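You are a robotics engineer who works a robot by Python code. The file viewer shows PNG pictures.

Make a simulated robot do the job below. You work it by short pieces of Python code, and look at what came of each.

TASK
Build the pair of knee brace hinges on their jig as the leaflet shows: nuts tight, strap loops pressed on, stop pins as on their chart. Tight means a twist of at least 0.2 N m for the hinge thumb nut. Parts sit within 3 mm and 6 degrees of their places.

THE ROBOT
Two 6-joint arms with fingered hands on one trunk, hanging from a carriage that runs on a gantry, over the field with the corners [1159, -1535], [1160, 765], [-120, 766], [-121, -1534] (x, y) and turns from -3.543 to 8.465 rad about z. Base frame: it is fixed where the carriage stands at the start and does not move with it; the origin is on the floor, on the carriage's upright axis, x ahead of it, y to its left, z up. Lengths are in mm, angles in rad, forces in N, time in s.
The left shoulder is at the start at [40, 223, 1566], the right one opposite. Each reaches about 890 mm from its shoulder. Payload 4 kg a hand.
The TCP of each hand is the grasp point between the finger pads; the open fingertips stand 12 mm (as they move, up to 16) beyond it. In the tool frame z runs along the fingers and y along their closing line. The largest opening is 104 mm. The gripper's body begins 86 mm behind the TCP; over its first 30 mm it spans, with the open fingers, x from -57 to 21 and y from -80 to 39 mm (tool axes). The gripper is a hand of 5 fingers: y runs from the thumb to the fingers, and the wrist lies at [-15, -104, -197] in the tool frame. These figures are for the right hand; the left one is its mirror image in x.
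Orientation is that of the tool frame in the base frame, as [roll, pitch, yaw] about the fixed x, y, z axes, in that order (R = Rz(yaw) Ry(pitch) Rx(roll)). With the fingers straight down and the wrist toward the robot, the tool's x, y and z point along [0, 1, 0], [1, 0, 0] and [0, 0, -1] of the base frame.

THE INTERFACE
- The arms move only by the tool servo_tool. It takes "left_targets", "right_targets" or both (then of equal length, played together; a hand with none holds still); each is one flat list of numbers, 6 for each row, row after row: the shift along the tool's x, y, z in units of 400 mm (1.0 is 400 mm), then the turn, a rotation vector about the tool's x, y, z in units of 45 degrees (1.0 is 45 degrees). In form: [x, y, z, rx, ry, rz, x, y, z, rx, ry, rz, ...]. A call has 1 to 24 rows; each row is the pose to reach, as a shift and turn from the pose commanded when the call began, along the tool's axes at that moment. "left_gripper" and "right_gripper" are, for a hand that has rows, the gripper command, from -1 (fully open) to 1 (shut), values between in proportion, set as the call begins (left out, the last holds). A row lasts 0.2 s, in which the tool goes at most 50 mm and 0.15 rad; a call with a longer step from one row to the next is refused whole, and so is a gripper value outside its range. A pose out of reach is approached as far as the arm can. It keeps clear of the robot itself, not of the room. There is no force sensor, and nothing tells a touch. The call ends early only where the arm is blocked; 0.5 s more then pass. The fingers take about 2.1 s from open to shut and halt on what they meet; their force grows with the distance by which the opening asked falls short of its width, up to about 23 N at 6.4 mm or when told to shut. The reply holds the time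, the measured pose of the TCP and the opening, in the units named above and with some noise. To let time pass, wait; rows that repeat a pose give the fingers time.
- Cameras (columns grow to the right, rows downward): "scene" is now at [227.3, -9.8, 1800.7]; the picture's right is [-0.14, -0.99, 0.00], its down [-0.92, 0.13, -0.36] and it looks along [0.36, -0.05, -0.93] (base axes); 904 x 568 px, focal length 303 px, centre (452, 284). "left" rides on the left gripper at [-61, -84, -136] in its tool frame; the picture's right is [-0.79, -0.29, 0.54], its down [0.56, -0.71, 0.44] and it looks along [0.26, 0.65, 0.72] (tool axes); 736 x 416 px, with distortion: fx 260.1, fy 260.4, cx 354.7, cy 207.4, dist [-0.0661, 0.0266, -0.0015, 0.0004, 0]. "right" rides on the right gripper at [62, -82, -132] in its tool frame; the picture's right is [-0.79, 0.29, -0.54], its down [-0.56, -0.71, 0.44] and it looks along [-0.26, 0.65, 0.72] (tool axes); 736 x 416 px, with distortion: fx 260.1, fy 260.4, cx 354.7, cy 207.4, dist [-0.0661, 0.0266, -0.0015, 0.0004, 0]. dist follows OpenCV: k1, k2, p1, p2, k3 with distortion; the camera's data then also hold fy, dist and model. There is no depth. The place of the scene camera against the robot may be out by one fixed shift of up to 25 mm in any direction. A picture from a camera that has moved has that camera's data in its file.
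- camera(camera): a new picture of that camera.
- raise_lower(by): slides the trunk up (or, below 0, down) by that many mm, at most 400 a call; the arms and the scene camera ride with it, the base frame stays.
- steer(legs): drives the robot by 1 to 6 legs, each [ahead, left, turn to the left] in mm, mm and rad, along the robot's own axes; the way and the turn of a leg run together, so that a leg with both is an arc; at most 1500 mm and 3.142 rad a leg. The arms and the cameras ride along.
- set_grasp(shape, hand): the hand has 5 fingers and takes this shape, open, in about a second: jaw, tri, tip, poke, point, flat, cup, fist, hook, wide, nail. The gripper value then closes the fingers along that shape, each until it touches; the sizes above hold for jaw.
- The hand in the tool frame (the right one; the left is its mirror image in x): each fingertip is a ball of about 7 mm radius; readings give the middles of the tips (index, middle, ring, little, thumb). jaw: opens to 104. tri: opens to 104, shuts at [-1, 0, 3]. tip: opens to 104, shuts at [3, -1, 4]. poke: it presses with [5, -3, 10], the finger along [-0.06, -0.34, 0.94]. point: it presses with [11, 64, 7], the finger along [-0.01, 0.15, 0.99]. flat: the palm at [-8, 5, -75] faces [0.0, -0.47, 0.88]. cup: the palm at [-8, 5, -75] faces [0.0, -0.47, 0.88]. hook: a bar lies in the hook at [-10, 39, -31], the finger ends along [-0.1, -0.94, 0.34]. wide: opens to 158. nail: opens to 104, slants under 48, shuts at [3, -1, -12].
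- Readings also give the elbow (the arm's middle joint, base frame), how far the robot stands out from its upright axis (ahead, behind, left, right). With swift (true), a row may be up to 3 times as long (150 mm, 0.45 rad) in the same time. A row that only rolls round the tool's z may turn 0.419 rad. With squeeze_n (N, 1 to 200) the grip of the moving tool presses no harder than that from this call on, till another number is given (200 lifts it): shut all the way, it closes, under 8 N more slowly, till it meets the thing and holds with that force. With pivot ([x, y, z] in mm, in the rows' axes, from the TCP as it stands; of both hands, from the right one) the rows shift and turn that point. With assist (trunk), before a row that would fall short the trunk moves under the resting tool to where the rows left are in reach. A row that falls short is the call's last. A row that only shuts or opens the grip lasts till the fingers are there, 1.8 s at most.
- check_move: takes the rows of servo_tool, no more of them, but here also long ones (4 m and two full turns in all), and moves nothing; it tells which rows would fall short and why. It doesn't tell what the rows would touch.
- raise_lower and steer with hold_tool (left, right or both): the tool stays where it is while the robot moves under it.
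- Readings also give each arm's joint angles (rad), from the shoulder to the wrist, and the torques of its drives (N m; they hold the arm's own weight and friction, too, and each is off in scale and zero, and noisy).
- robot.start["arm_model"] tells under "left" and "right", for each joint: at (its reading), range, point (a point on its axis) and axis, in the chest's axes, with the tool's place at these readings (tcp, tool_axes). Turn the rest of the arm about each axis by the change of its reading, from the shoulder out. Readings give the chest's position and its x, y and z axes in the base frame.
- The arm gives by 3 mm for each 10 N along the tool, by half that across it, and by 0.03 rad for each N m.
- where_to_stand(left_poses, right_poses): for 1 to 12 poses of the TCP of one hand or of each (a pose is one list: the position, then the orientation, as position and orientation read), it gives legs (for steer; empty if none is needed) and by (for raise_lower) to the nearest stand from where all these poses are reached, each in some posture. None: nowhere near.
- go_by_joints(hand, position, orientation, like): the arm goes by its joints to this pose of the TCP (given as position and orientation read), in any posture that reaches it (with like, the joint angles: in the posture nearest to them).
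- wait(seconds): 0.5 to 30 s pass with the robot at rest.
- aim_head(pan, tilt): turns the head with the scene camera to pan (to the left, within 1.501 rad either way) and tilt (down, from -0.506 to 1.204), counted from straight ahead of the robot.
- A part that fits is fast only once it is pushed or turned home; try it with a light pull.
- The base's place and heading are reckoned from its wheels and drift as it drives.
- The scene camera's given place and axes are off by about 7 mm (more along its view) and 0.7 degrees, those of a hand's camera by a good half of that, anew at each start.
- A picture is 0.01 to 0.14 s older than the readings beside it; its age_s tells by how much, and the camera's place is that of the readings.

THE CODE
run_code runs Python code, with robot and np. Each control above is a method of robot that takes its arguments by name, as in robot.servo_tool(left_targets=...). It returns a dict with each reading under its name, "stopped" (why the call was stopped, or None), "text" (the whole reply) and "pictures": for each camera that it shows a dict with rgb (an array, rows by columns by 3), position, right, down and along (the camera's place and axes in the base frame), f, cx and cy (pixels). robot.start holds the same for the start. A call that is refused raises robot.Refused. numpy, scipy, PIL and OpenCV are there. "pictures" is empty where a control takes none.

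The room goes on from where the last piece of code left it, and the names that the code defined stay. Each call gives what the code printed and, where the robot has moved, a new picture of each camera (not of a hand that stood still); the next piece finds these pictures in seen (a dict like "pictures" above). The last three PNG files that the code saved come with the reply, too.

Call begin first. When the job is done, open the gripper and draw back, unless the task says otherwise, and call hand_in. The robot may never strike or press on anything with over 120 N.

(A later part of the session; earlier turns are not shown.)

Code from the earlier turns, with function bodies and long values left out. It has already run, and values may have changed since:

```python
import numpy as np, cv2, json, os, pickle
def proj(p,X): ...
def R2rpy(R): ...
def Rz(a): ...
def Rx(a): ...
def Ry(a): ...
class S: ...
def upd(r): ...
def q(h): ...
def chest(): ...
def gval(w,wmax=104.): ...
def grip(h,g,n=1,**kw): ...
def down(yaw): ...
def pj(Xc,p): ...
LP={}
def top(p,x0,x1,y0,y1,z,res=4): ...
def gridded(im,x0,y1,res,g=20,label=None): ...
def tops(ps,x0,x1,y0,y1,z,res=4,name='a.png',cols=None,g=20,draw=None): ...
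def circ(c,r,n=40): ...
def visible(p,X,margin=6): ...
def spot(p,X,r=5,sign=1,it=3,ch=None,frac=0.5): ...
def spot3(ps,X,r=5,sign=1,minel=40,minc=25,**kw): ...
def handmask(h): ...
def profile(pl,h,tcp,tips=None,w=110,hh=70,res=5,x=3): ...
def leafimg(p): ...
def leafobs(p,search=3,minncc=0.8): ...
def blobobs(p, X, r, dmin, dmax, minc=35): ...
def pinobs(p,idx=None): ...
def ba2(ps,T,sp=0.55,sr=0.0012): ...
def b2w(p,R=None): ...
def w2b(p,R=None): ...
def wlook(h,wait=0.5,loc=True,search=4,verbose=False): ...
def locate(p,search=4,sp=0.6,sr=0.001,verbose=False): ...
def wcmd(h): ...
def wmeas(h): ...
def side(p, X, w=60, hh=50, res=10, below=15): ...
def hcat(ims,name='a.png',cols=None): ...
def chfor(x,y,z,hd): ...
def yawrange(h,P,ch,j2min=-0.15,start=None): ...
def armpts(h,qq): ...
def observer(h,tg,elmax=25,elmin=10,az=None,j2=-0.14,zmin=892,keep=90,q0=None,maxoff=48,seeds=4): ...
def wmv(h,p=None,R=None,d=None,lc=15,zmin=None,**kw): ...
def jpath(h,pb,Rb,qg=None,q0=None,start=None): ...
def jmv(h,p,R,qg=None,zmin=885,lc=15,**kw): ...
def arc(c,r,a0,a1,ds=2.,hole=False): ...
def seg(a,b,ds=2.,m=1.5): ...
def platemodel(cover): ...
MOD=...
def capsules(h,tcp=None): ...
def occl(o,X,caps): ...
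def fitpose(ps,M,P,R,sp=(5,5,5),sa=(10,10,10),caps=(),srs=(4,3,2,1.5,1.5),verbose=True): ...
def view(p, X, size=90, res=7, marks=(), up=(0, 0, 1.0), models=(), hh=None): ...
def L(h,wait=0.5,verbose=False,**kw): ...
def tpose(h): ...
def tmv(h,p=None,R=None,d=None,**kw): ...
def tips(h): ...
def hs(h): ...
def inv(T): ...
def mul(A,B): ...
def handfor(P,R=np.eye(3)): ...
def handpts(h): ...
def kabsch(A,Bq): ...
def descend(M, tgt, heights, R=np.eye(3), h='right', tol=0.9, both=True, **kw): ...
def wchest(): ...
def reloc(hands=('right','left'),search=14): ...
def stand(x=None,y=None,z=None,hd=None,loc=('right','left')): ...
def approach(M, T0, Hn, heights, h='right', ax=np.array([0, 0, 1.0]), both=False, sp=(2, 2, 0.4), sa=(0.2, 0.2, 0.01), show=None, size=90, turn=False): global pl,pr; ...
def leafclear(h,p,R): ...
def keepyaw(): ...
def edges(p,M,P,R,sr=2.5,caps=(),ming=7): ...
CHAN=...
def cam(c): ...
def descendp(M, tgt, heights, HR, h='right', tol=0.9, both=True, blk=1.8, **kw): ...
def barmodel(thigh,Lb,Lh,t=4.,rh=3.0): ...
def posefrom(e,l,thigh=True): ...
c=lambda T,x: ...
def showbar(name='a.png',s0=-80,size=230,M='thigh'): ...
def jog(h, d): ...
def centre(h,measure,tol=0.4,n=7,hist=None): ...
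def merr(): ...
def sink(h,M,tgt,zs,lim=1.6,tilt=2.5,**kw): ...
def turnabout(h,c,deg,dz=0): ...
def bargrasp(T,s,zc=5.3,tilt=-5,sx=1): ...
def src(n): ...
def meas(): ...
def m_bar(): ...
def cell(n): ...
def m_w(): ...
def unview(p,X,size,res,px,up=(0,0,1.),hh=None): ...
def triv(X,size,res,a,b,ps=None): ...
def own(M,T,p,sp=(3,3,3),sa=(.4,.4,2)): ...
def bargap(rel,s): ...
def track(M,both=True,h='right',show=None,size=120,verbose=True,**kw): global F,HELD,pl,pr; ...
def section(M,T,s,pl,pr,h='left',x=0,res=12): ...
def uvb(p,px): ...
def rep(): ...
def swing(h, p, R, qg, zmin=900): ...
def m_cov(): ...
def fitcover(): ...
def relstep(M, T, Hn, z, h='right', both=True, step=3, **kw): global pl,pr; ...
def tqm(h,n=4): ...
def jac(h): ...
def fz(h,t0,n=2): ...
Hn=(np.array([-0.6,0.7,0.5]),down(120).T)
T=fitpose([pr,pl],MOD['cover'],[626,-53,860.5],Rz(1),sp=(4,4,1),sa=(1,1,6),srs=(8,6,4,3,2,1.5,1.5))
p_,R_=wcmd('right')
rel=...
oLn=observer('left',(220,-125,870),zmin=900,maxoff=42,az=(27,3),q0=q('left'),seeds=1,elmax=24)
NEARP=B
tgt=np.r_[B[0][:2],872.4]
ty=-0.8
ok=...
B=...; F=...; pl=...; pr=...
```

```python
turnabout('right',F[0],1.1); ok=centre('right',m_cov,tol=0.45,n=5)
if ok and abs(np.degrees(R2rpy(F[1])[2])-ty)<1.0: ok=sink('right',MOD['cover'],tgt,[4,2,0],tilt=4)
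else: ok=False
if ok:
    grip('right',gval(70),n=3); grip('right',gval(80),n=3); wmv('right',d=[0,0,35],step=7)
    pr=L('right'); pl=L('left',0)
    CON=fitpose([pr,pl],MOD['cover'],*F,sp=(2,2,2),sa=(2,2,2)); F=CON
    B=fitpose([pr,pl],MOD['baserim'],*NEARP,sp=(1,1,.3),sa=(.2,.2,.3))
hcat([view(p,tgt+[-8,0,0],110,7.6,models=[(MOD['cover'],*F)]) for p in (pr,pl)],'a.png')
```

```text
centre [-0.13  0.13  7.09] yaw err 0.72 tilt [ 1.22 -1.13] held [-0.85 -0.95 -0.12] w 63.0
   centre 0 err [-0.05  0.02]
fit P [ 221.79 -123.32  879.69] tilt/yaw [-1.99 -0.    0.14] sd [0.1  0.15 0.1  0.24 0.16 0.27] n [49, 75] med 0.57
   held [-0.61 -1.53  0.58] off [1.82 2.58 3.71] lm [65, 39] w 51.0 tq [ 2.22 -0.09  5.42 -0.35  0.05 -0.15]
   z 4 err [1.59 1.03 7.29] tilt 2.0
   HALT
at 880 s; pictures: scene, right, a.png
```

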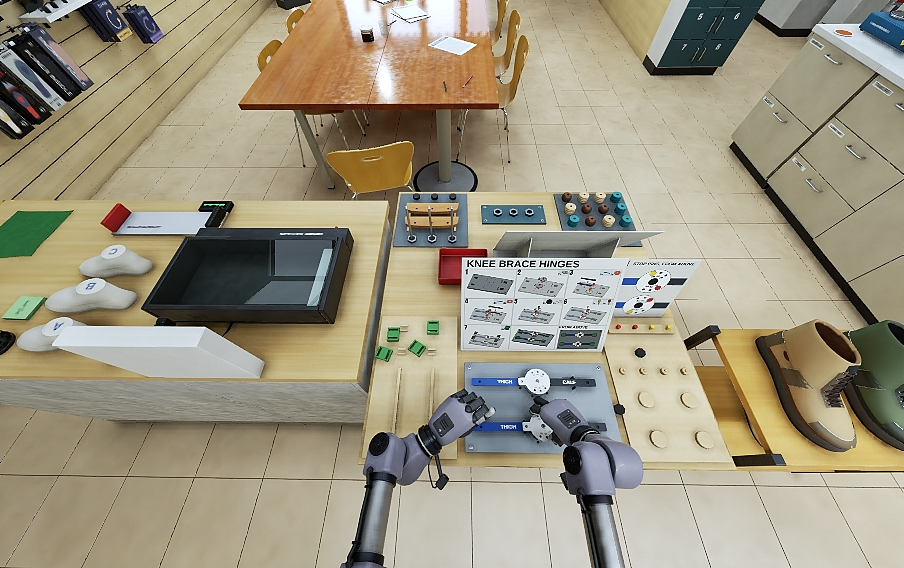

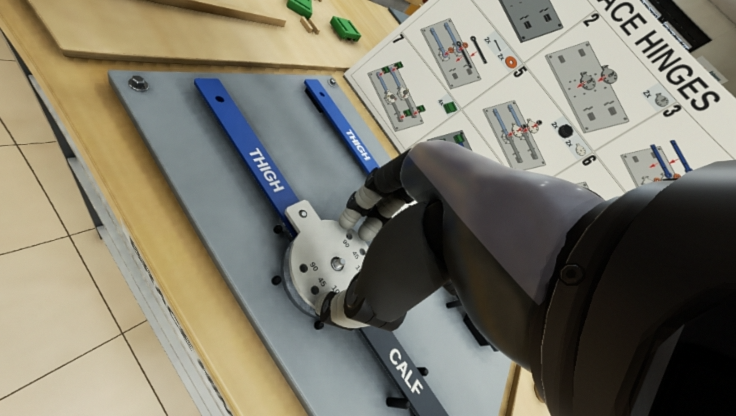

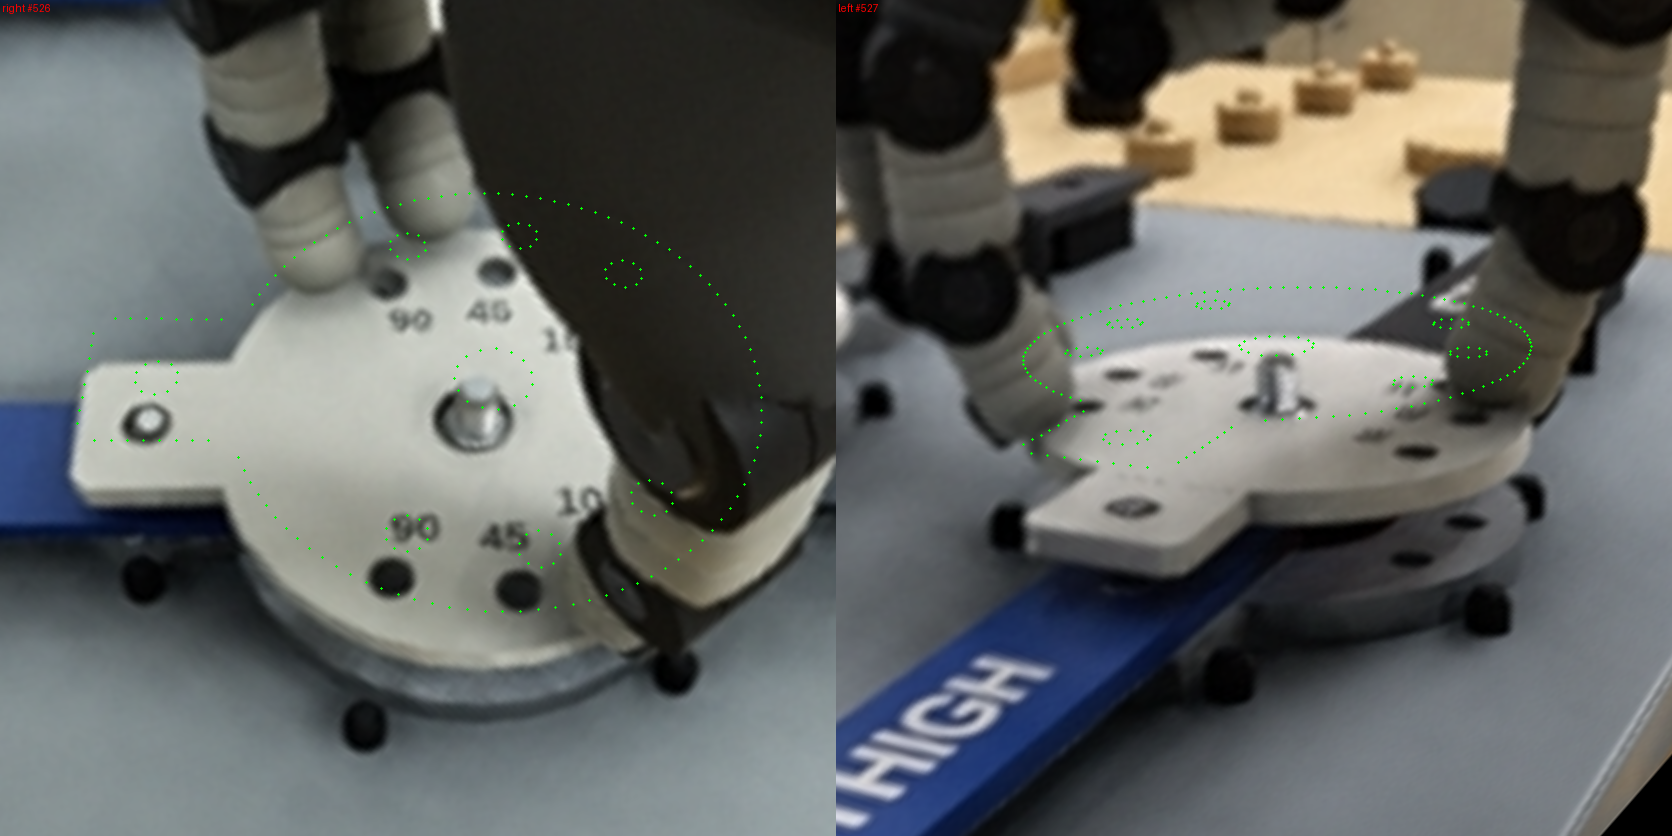

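```python
wmv('right',d=[0,0,12],step=4); grip('right',gval(60)); wmv('right',d=[0,0,22],step=7)
pr=L('right'); pl=L('left',0)
CON=fitpose([pr,pl],MOD['cover'],tgt,Rz(0),sp=(2,2,2),sa=(2,2,2)); F=CON
B=fitpose([pr,pl],MOD['baserim'],*NEARP,sp=(1,1,.3),sa=(.2,.2,.3))
hcat([view(p,tgt+[-8,0,0],110,7.6,models=[(MOD['cover'],*F)]) for p in (pr,pl)],'a.png')
print([(l['time'],l['right_width']) for l in S.log[-22:] if 'right_width' in l])
```

```text
fit P [ 219.63 -124.66  872.17] tilt/yaw [ 0.05 -0.2   0.6 ] sd [0.05 0.04 0.03 0.06 0.05 0.08] n [155, 246] med 0.14
fit P [ 219.67 -124.2   857.56] tilt/yaw [ 0.03 -0.23 -0.93] sd [0.17 0.07 0.13 0.18 0.16 0.3 ] n [42, 48] med 0.12
[(875.9, 62.7), (876.5, 62.7), (877.0, 62.7), (877.5, 62.7), (878.0, 63.0), (878.5, 63.0), (879.5, 59.1), (880.0, 51.0), (881.2, 56.9), (881.6, 58.8), (882.8, 58.9), (883.3, 58.9)]
at 883 s; pictures: scene, right, a.png
```

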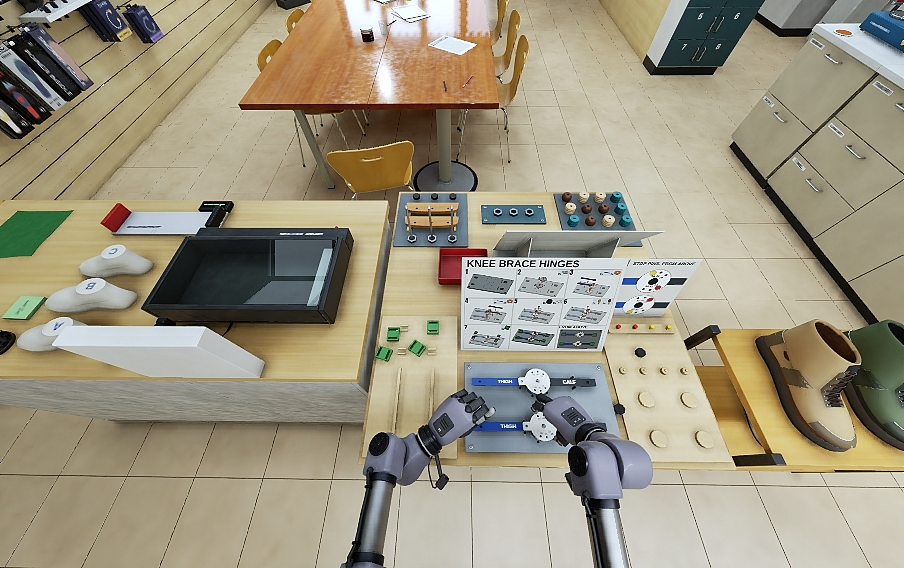

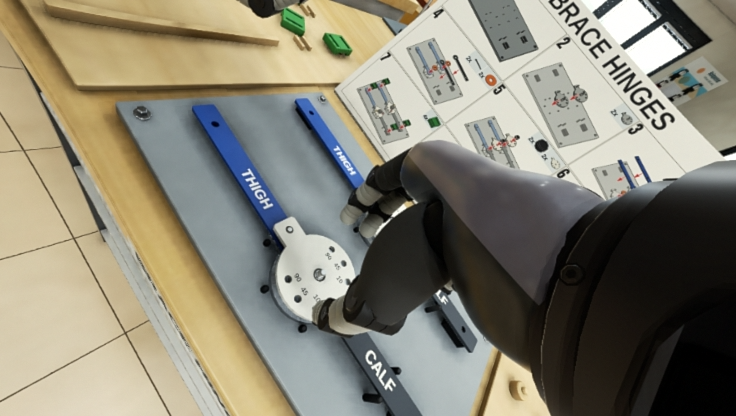

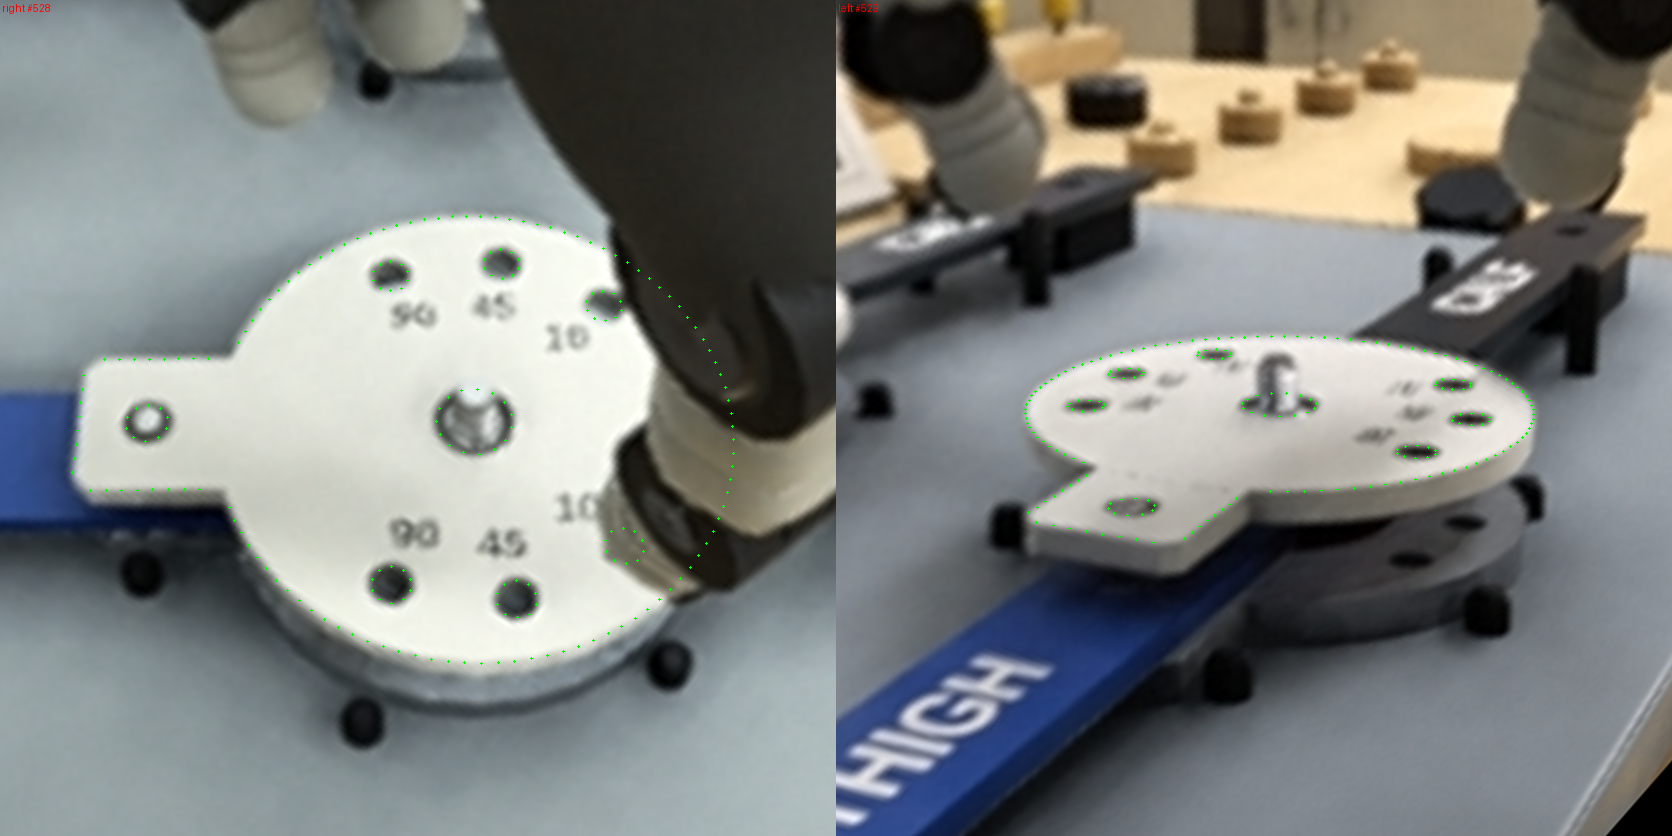

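```python
def nearest(X,n=6,minid=300,cams=('left','right'),minel=0):
    out=[]
    for p in (S.pics.values() if isinstance(S.pics,dict) else S.pics):
        if p['cam'] not in cams or p['id']<minid or 'tw' not in p or not visible(p,X,25): continue
        u=proj(p,np.array(X,float)); v=p['position']-X; d=np.linalg.norm(v)
        if p['cam']=='right' and u[0]>300 and u[1]>130: continue
        if p['cam']=='left' and u[0]<390 and u[1]>120: continue
        if np.degrees(np.arcsin(v[2]/d))<minel: continue
        sc=np.linalg.norm(proj(p,X+np.cross(v/d,[0,0,1.]))-u)
        if all(np.linalg.norm(v/d-(o[1]['position']-X)/np.linalg.norm(o[1]['position']-X))>0.2 or sc>o[0] for o in out):
            out=[o for o in out if np.linalg.norm(v/d-(o[1]['position']-X)/np.linalg.norm(o[1]['position']-X))>0.2]+[(sc,p)]
    out.sort(key=lambda a:-a[0]); return [o[1] for o in out[:n]]
N2p=nearest(np.array([432,-80,856.]),8); N1p=nearest(np.array([536,75,856.]),8)
print([(p['id'],p['nlm'],np.round(p['position'])) for p in N2p]); print([(p['id'],p['nlm'],np.round(p['position'])) for p in N1p])
hcat([view(p,[432,-80,855],56,7.5) for p in N2p],'a.png',4); hcat([view(p,[536,75,855],56,7.5) for p in N1p],'b.png',4)
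```

```text
[(491, 0, array([ 260., -103.,  958.])), (384, 57, array([ 307., -148., 1038.])), (334, 15, array([ 615.,  -36., 1042.])), (503, 0, array([ 622., -162., 1005.])), (425, 50, array([ 262., -234., 1053.])), (423, 58, array([ 349., -224.,  996.])), (327, 26, array([   3., -136.,  953.])), (315, 45, array([ 707.,  -67., 1010.]))]
[(441, 0, array([ 420.,  -99., 1015.])), (312, 0, array([287., -91., 960.])), (489, 0, array([ 569., -104., 1011.])), (353, 48, array([  10., -136.,  954.]))]
at 883 s; pictures: a.png, b.png
```

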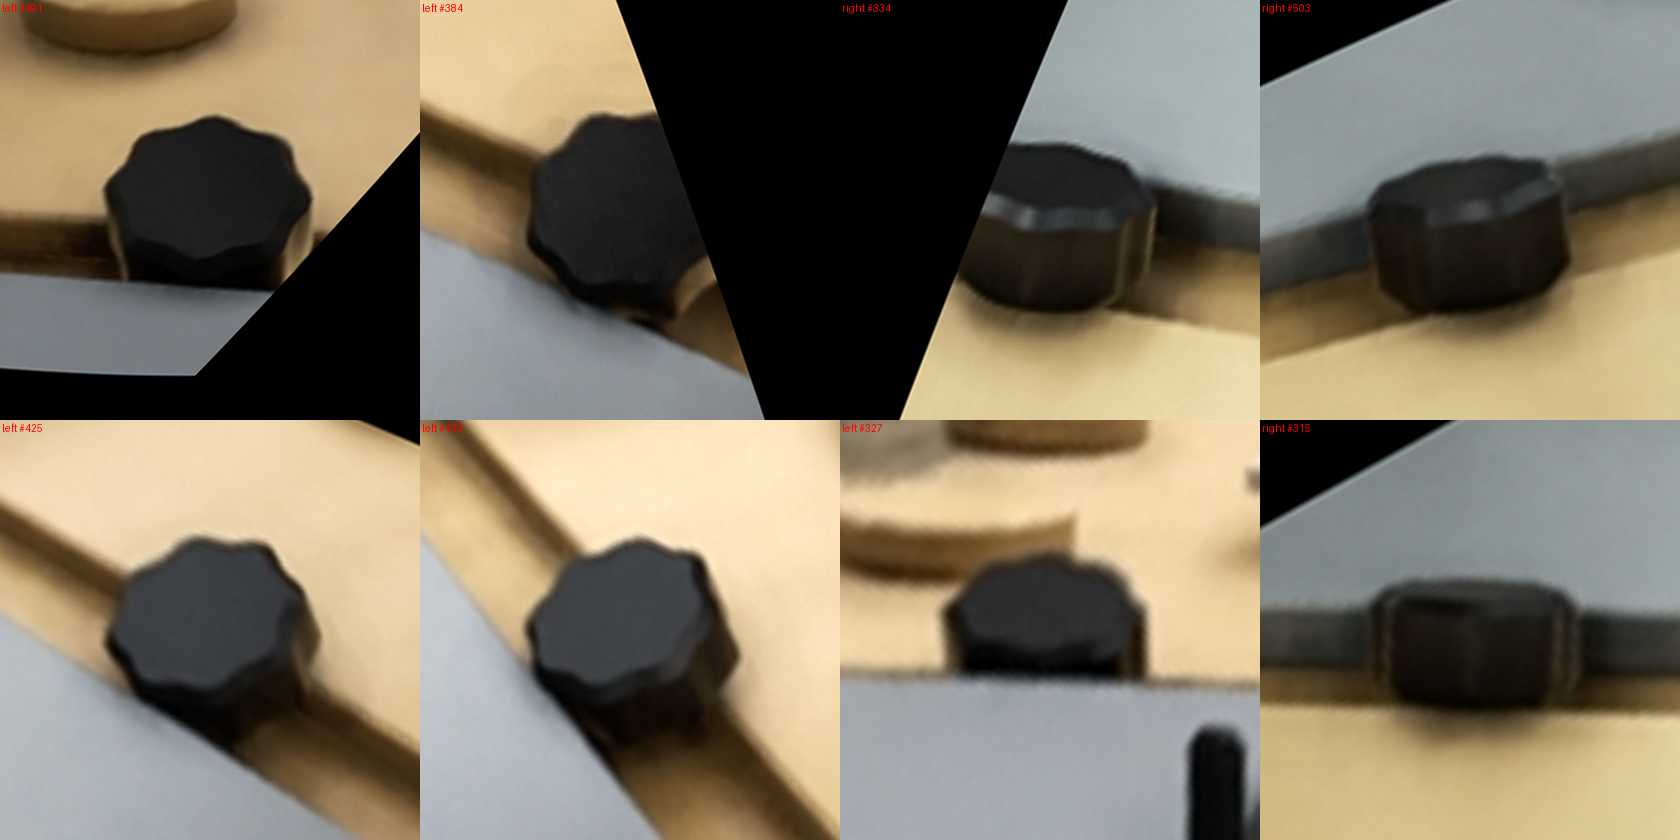

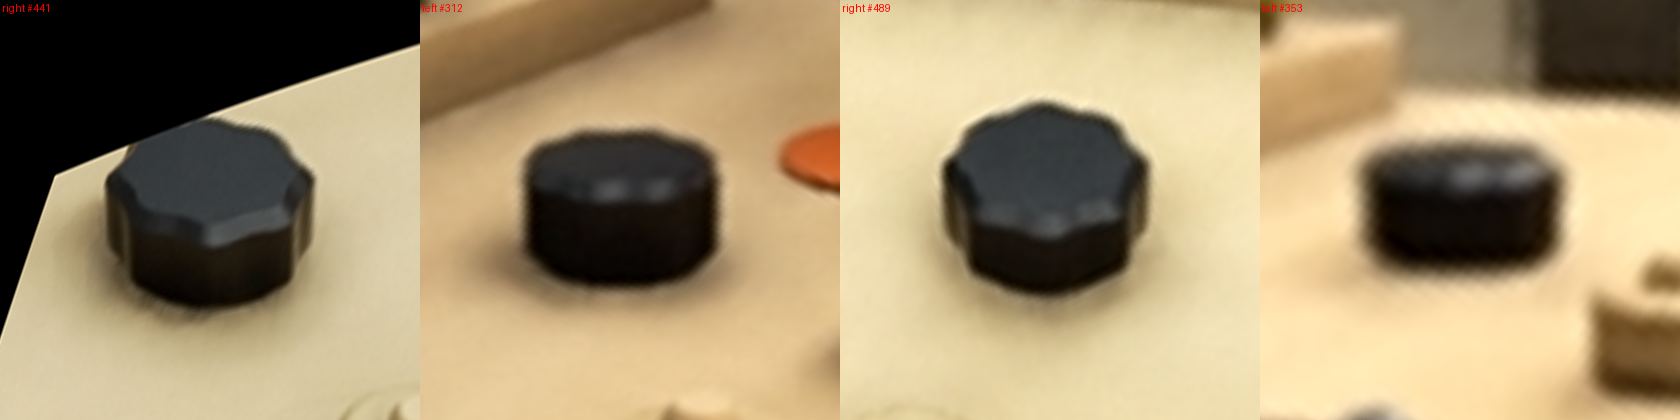

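```python
lib22=r'''
edges_flat=edges
def edges(p,M,P,R,sr=2.5,caps=(),ming=7):
    if 'V' not in M: return edges_flat(p,M,P,R,sr,caps,ming)
    o=p['position']; hulls=[]
    for V in M['V']:
        u=proj(p,P+V@R.T)
        if (u<-1e3).any(): return np.zeros((0,3)),np.zeros((0,2)),np.zeros((0,2)),np.zeros(0)
        i=cv2.convexHull(u.astype(np.float32),returnPoints=False)[:,0]; hulls.append((V[i],u[i]))
    chans=M['chan'] if isinstance(M['chan'],(list,tuple)) else [M['chan']]*len(hulls); out=[]
    for k,(V,u) in enumerate(hulls):
        if chans[k] is None: continue
        V2,u2=np.roll(V,-1,0),np.roll(u,-1,0); ln=np.linalg.norm(u2-u,axis=1); cs=np.r_[0,np.cumsum(ln)]
        s=np.arange(0.3,cs[-1],M.get('ds',1.3)); j=np.searchsorted(cs,s,side='right')-1; f=((s-cs[j])/ln[j])[:,None]
        Xl=V[j]*(1-f)+V2[j]*f; X=P+Xl@R.T; u0=proj(p,X); t=(u2-u)[j]/ln[j][:,None]; nn=np.c_[t[:,1],-t[:,0]]; nn*=np.sign(((u0-u.mean(0))*nn).sum(1))[:,None]
        ok=(u0[:,0]>5)&(u0[:,0]<730)&(u0[:,1]>5)&(u0[:,1]<410)
        for k2,(_,w) in enumerate(hulls):
            if k2!=k and (k2<k or chans[k2]==chans[k]): ok&=np.array([cv2.pointPolygonTest(w.astype(np.float32),(float(a),float(b)),True)<-0.7 for a,b in u0])
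        if 'zlow' in M: ok&=X[:,2]>M['zlow']
        m=np.ones((416,736),np.uint8); poly=[(400,150),(736,130),(736,416),(530,416),(440,290)] if p['cam']=='right' else [(0,160),(250,115),(280,135),(220,290),(100,416),(0,416)]
        if p.get('shape')=='fist': poly=[(0,160),(250,115),(300,135),(388,200),(388,260),(330,300),(200,320),(100,416),(0,416)] if p['cam']=='left' else [(736,130),(405,135),(325,185),(325,250),(400,300),(460,310),(530,416),(736,416)]
        if 'poly' in p: poly=p['poly']
        cv2.fillPoly(m,[np.array(poly)],0); ok&=m[np.clip(u0[:,1],0,415).astype(int),np.clip(u0[:,0],0,735).astype(int)]>0
        cp=list(caps)+list(p.get('caps',[]))
        if len(cp): ok&=~occl(o,X,[(a,b,r-M.get('shrink',0)) for a,b,r in cp])
        Xl,nn,u0=Xl[ok],nn[ok],u0[ok]
        if len(Xl)==0: continue
        key='ch_'+chans[k]
        if key not in p: p[key]=CHAN[chans[k]](p['rgb'].astype(np.float32)).astype(np.float32)
        s=np.arange(-sr-1,sr+1.01,.25); U=(u0[:,None]+s[None,:,None]*nn[:,None]).astype(np.float32); tt=np.c_[-nn[:,1],nn[:,0]][:,None].astype(np.float32)
        W=sum(cv2.remap(p[key],(U+a*tt)[...,0].astype(np.float32),(U+a*tt)[...,1].astype(np.float32),cv2.INTER_CUBIC) for a in(-.5,0,.5))/3
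        G=W[:,:-4]-W[:,4:]; sg=s[2:-2]
        pk=np.zeros_like(G,bool); pk[:,1:-1]=(G[:,1:-1]>=G[:,:-2])&(G[:,1:-1]>G[:,2:])
        sc=G*pk*np.exp(-.5*(sg[None]/(sr*1.2))**2); j=np.clip(sc.argmax(1),1,len(sg)-2); i=np.arange(len(G))
        a,b,c=G[i,j-1],G[i,j],G[i,j+1]; d=sg[j]+.25*np.clip((a-c)/(2*(a-2*b+c)-1e-9),-1,1)+M.get('grow',0); g=(sc.max(1)>0)&(b>M.get('ming',7))
        out.append((Xl[g],nn[g],(u0+d[:,None]*nn)[g],np.clip(b/M.get('gfull',20),.3,1)[g]))
    if not out: return np.zeros((0,3)),np.zeros((0,2)),np.zeros((0,2)),np.zeros(0)
    return tuple(np.concatenate([a[i] for a in out]) for i in range(4))
def ring(r,z,n=48,lob=0):
    a=np.arange(n)*2*np.pi/n; rr=r+lob*(np.cos(8*a)-1); return np.c_[rr*np.cos(a),rr*np.sin(a),np.full(n,float(z))]
def sil(p,M,P,R):
    out=[]
    for V in M['V']:
        X=P+V@R.T; i=cv2.convexHull(proj(p,X).astype(np.float32),returnPoints=False)[:,0]; out.append((X[np.r_[i,i[0]]],(0,255,0)))
    return out
def showh(ps,M,T,size=56,name='a.png',px=700,cols=None,dz=-5,extra=()):
    hcat([view(p,T[0]+[0,0,dz],size,px/size,marks=sil(p,M,*T)+list(extra)) for p in ps],name,cols)
def resid(ps,M,P,R):
    r=[((proj(p,P+Xl@R.T)-u)*nn).sum(1) for p in ps for Xl,nn,u,w in [edges(p,M,P,R,1.5)] if len(Xl)]; r=np.concatenate(r); return np.mean(np.minimum(np.abs(r),1)),np.median(r)
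def nutmodel(r=14,h=14,c=1.5,lob=.7): return dict(V=[np.vstack([ring(r-c,0,64,lob),ring(r,-c,64,lob),ring(r,-h+.3,64,lob),ring(r-.3,-h,64,lob)])],chan='dark',ming=10,gfull=30,shrink=1.0)
'''
open('lib22.py','w').write(lib22); exec(lib22)
ps_=[S.pics[i] for i in (441,312,489,336,342,484,490)]
for r_,h_ in [(14,14),(13.7,14),(14,15),(13.5,15),(14,13)]:
    best=None
    for a_ in (0,15,30):
        M_=nutmodel(r_,h_); out=[]
        for p in ps_:
            T_=fitpose([p],M_,[536.5,75,846.8+h_],Rz(a_),sp=(3,3,.05),sa=(.05,.05,15),verbose=False); out.append((resid([p],M_,*T_),np.degrees(R2rpy(T_[1])[2])%45,T_[0]))
        sc=np.mean([o[0][0] for o in out])
        if best is None or sc<best[0]: best=(sc,out)
    print(r_,h_,'%.3f'%best[0],np.round([o[0][1] for o in best[1]],2),np.round([o[1] for o in best[1]]),np.mean([o[2] for o in best[1]],0))
```

```text
14 14 0.527 [0.14 0.21 0.57 0.39 0.59 0.75 0.59] [19. 10. 44. 16.  7. 18. 21.] [536.08  78.59 860.79]
13.7 14 0.424 [0.28 0.01 0.41 0.31 0.25 0.48 0.26] [10. 15.  8. 18.  9.  6. 17.] [536.09  78.51 860.79]
14 15 0.518 [-0.01  0.62  0.07  0.11  0.09  1.11  0.97] [18. 12. 20. 11. 14. 21. 21.] [536.26  77.8  861.79]
13.5 15 0.586 [0.14 0.27 0.68 0.11 0.51 0.71 0.5 ] [11. 19. 17. 12.  8. 18.  4.] [536.11  78.13 861.79]
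14 13 0.333 [ 0.06 -0.06  0.25  0.26  0.2   0.31  0.13] [ 6. 15.  9. 17. 13. 19. 11.] [536.28  79.12 859.79]
at 883 s; pictures: none, as the robot has not moved
```

```python
ps_=[S.pics[i] for i in (441,312,489,336,337,342,343,484,490,306)]
for r_,h_ in [(14,12),(14,13),(13.7,12),(13.7,13),(14,11),(13.7,11)]:
    M_=nutmodel(r_,h_); T_=fitpose(ps_,M_,[536.5,75,862],Rz(14),sp=(3,3,3),sa=(.05,.05,15),verbose=False)
    print(r_,h_,T_[0],np.degrees(R2rpy(T_[1])[2]),np.round(resid(ps_,M_,*T_),2))
M_=nutmodel(14,12); T_=fitpose(ps_,M_,[536.5,75,862],Rz(14),sp=(3,3,3),sa=(.05,.05,15))
showh(ps_,M_,T_,50,'a.png',340,5)
LPk=list(LP.keys()); print(LPk)
```

```text
14 12 [536.12  75.73 861.98] 14.047791150180066 [0.61 0.16]
14 13 [536.25  75.81 861.92] 5.901118961960789 [0.6  0.11]
13.7 12 [536.07  75.74 862.04] 12.14035329353252 [ 0.56 -0.03]
13.7 13 [536.11  75.7  862.14] 12.44251252330412 [0.59 0.07]
14 11 [536.21  75.6  861.94] 12.895087178898253 [0.55 0.04]
13.7 11 [536.11  75.48 862.15] 14.64835473713633 [ 0.57 -0.12]
fit P [536.12  75.73 861.98] tilt/yaw [ 0.02 -0.04 14.05] sd [0.03 0.04 0.04 0.05 0.05 0.44] n [93, 70, 74, 85, 51, 94, 55, 82, 50, 64] med 0.56
['p3', 'p2', 'p5', 'p4', 'p9', 'p6']
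at 883 s; pictures: a.png
```

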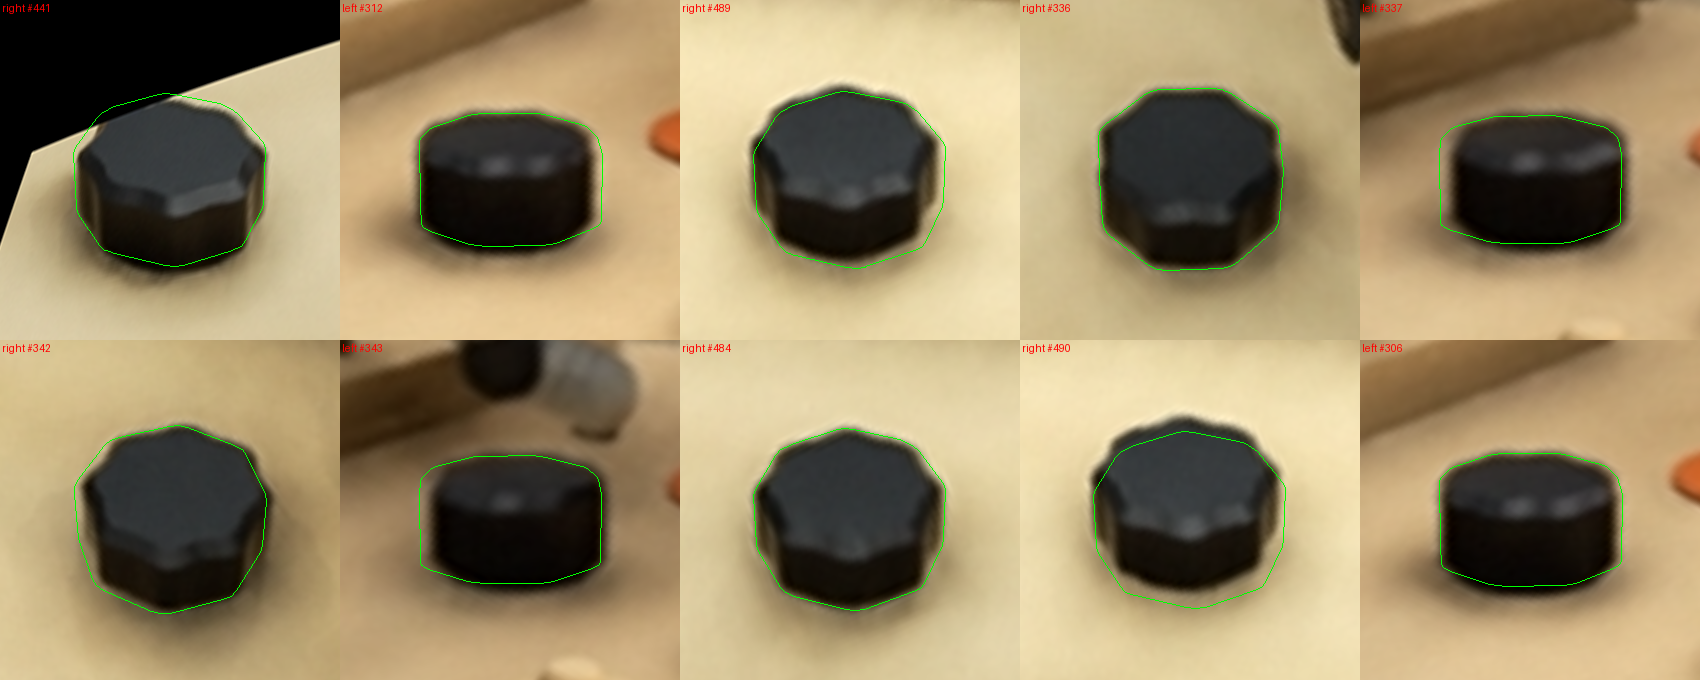

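```python
MOD['nut']=nutmodel(13.75,12.3)
N1=fitpose(ps_,MOD['nut'],[536.1,75.7,862],Rz(12),sp=(3,3,3),sa=(.05,.05,15))
N2=fitpose([S.pics[i] for i in (491,384,503,425,423,327,315,431,441,467)],dict(MOD['nut'],zlow=853),[429,-80,858],Ry(-15),sp=(3,3,3),sa=(5,5,15),srs=(6,4,3,2,1.5,1.5))
showh([S.pics[i] for i in (491,384,503,425,423,327,315,431,441,467)],MOD['nut'],N2,50,'a.png',340,5)
cb_,Cb_=chest()
for sx,sy in [(27,-490),(0,-470),(-30,-470),(-30,-430),(-60,-450),(-100,-450)]:
    ch_=(w2b([sx,sy,1490]),Cb_); print(sx,sy,[yawrange('right',w2b(P_),ch_) for P_ in [(220,-13,888),(220,-125,888)]])
print([(y_,round(leafclear('right',np.array([220,-13,888.]),down(y_)))) for y_ in range(20,300,20)])
```

```text
fit P [536.09  75.78 862.05] tilt/yaw [ 0.01 -0.04 11.65] sd [0.03 0.04 0.04 0.05 0.05 0.56] n [94, 70, 80, 84, 60, 94, 58, 81, 44, 69] med 0.60
fit P [429.67 -79.85 858.96] tilt/yaw [ -1.72 -24.49   0.54] sd [0.05 0.04 0.03 0.35 0.27 0.38] n [106, 60, 41, 53, 50, 39, 34, 50, 47, 54] med 0.43
27 -490 [[[110, 220]], [[110, 230]]]
0 -470 [[[90, 240]], [[100, 230]]]
-30 -470 [[[70, 230]], [[80, 220]]]
-30 -430 [[[-70, -70], [70, 260]], [[80, 220]]]
-60 -450 [[[-70, -50], [50, 260]], [[-60, -60], [60, 220]]]
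-100 -450 [[[-80, 250]], [[-60, 230]]]
[(20, 71), (40, 61), (60, 56), (80, 56), (100, 56), (120, 56), (140, 54), (160, 59), (180, 71), (200, 63), (220, 36), (240, 26), (260, 34), (280, 38)]
at 883 s; pictures: a.png
```

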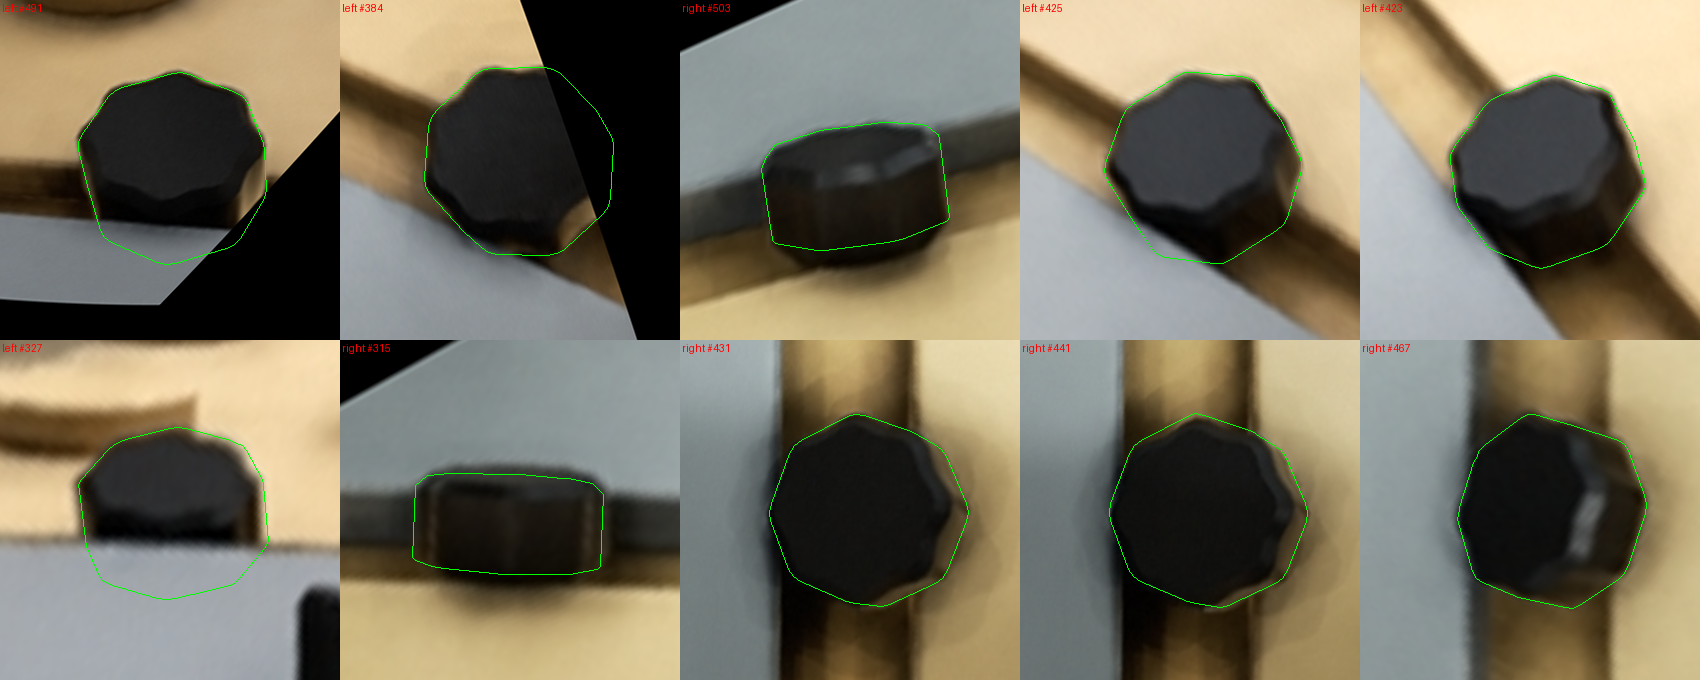

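```python
wmv('right',[250,-90,935],down(115)); grip('right',gval(42))
stand(280,-455,1490)
oL=observer('left',(536,60,865),zmin=903,maxoff=40,az=(30,5),j2=-.13,q0=q('left'),seeds=1,elmax=24)
jmv('left',*oL,zmin=895)
Hn=(np.array([-1.2,-0.3,-0.5]),down(115).T@N1[1])
T=approach(MOD['nut'],N1,Hn,[45,22],both=True,sp=(2,2,1),sa=(.1,.1,5))
T=relstep(MOD['nut'],T,Hn,10,sa=(.1,.1,5))
showh([pr,pl],MOD['nut'],T,80,px=800)
```

```text
stand [ 283.03 -454.26 1488.87] hd 89.86
  reloc right n 47 med 0.03 dp [-0.94 -0.38 -0.29] [ 0.03 -0.03 -0.02]
  WB yaw -0.08 shift at the jig [-0.35  0.65 -0.72] chest [ 281.91 -454.54 1488.58]
observer left p [358.8   65.87 983.47] d 317 px 560 293 el 17 az 25 cost 243 zmin 903 x range 67.0 380.0 q [ 0.3  -0.13  0.    0.87  1.92 -1.1  -2.21]
Traceback (most recent call last):
  File "code166", line 4, in <module>
    jmv('left',*oL,zmin=895)
    ~~~^^^^^^^^^^^^^^^^^^^^^
RuntimeError: z clearance 892
at 889 s; pictures: scene, right, left
```

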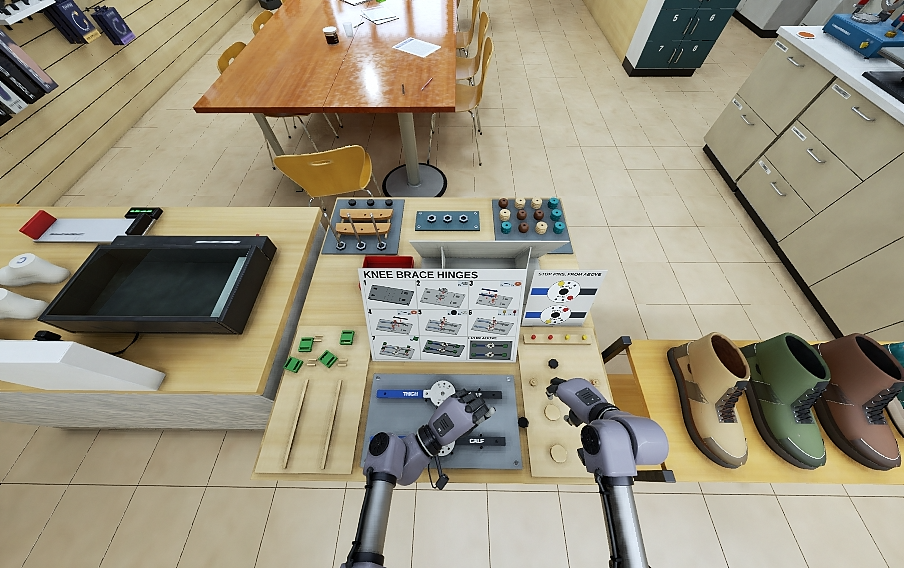

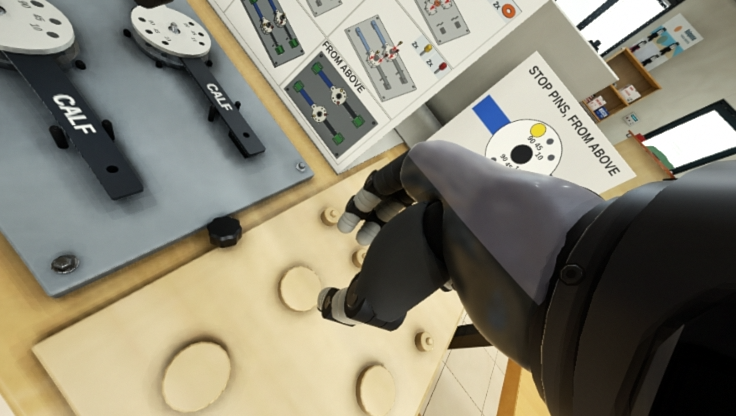

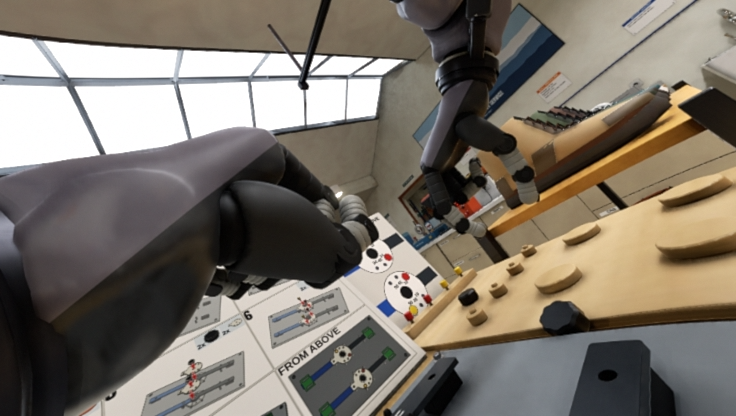

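```python
wmv('left',*oL,zmin=897)
Hn=(np.array([-1.2,-0.3,-0.5]),down(115).T@N1[1])
T=approach(MOD['nut'],N1,Hn,[45,22],both=True,sp=(2,2,1),sa=(.1,.1,5))
T=relstep(MOD['nut'],T,Hn,10,sa=(.1,.1,5))
showh([pr,pl],MOD['nut'],T,80,px=800)
```

```text
z 45 part [535.6   76.54 861.78] [ 0.02 -0.1  12.37] in hand [-2.66  0.4  44.93] err [-1.46  0.7   0.43] off [-1.46 -0.64  0.16] lm 18 tq [11.6   7.99  0.45]
  z 22 part [535.79  76.57 860.97] [-0.01 -0.08 12.17] in hand [-1.81  0.96 21.87] err [-0.61  1.26  0.37] off [-1.25 -1.87 -0.27] lm 10 tq [11.87  7.81  0.45]
  z 10 part [535.44  76.62 861.24] in hand [-0.4  -1.28  9.55] err [ 0.8  -0.98  0.05] tq [12.46  1.21  7.63 -0.4   0.43]
at 896 s; pictures: scene, right, left, a.png
```

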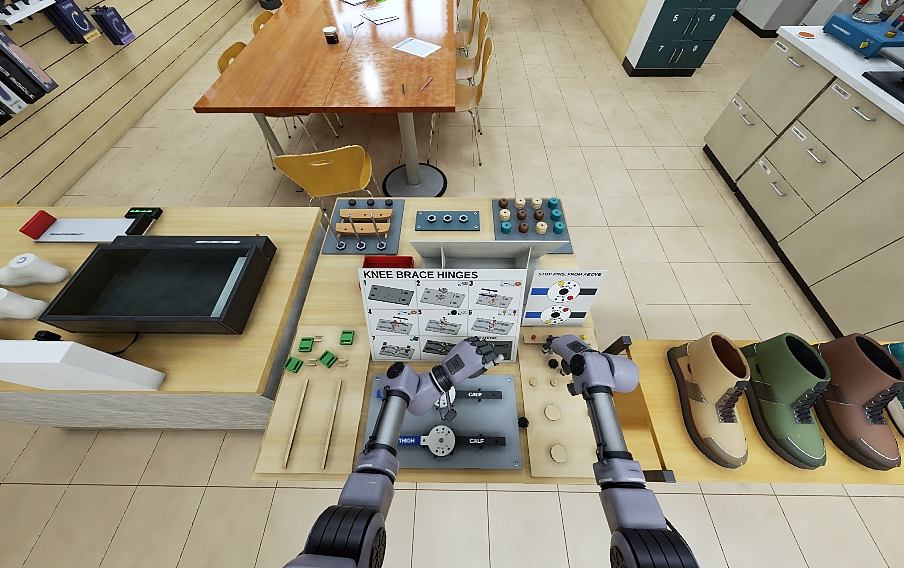

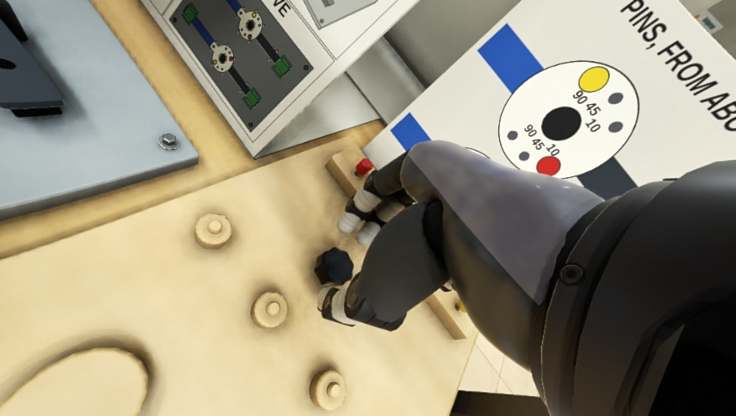

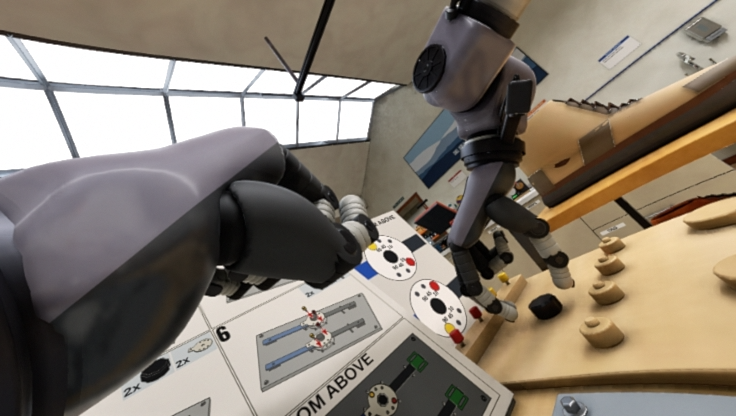

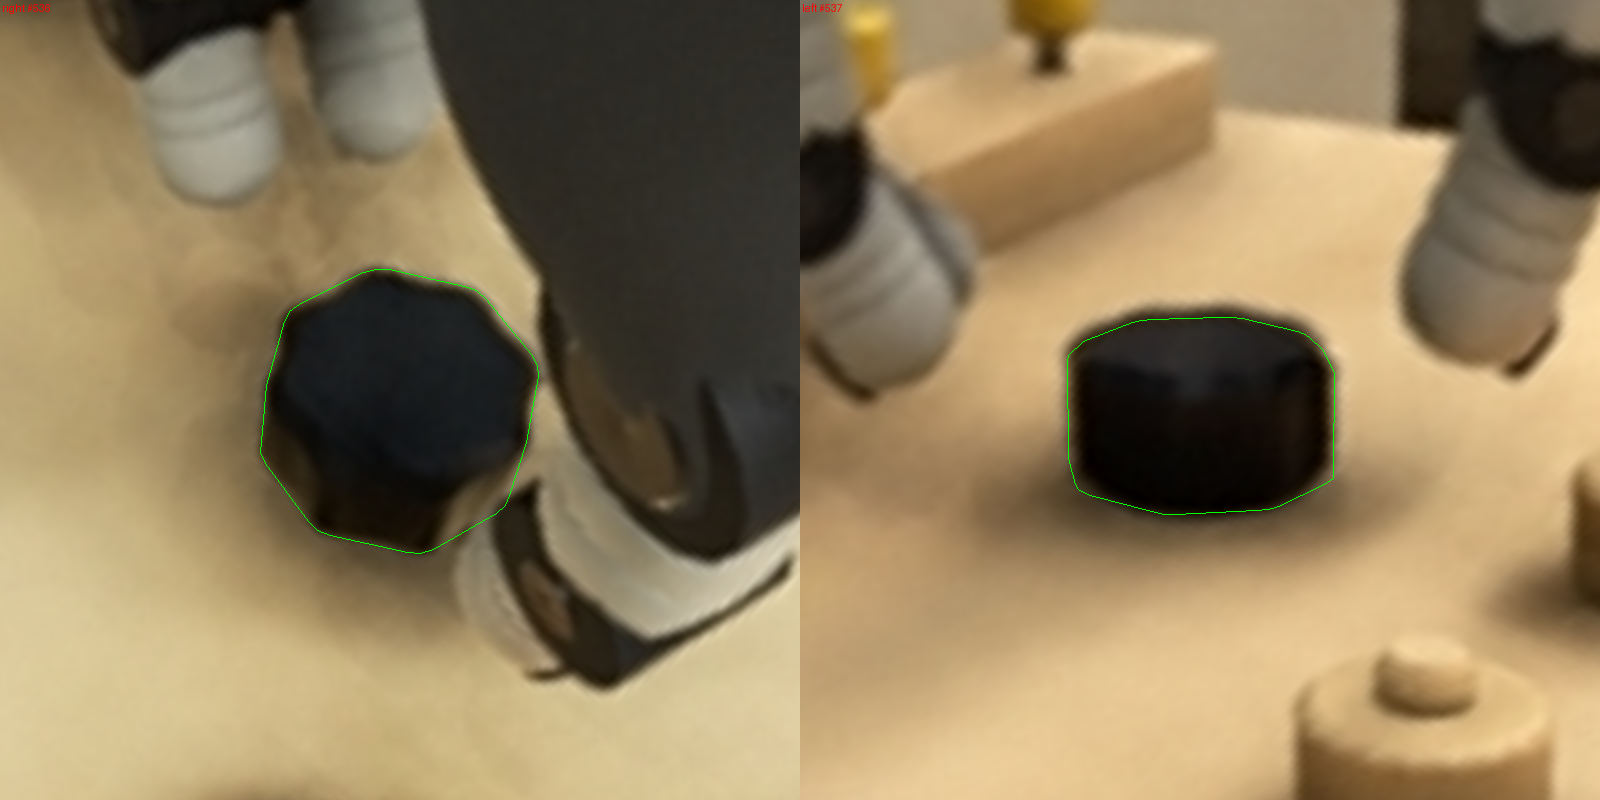

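```python
T=relstep(MOD['nut'],T,Hn,0,sa=(.1,.1,5)); HELD=mul(inv(pr['tw']),T)
grip('right',gval(30),squeeze_n=8); grip('right',gval(15),squeeze_n=8); upd(robot.wait(seconds=0.5)); hs('right')
wmv('right',d=[0,0,10],step=3); wmv('right',d=[0,0,50],step=10)
track(MOD['nut'],sa=(5,5,8),sp=(3,3,3)); hs('right')
showh([pr,pl],MOD['nut'],F,70,px=800)
```

```text
z 0 part [535.56  76.67 861.32] in hand [-2.21 -0.5  -0.5 ] err [-1.01 -0.2  -0.  ] tq [12.13  1.37  7.52 -0.39  0.42]
right t 900.8 meas-cmd [-2.07  0.14  0.47] [-0.09  0.2  -0.06] w 17.7 tq [12.12  1.51  7.62 -0.38  0.42 -0.09] tips [[7.1, 15.4, 3.3], [-9.5, 16.3, 3.6], [0.0, -18.0, 2.9]]
fit P [535.95  77.72 922.66] tilt/yaw [ 0.87 -5.57 10.47] sd [0.12 0.17 0.07 0.77 0.52 2.08] n [27, 35] med 0.14
   held [-2.07  0.63 -0.68] off [-1.18 -0.7   1.29] lm [25, 0] w 17.7 tq [12.36  1.35  7.72 -0.44  0.51 -0.12]
right t 904.0 meas-cmd [-1.17  0.04  0.97] [-0.2   0.16 -0.06] w 17.7 tq [12.36  1.35  7.72 -0.44  0.51 -0.12] tips [[7.1, 15.4, 3.3], [-9.5, 16.3, 3.6], [0.0, -18.0, 2.9]]
at 904 s; pictures: scene, right, a.png
```

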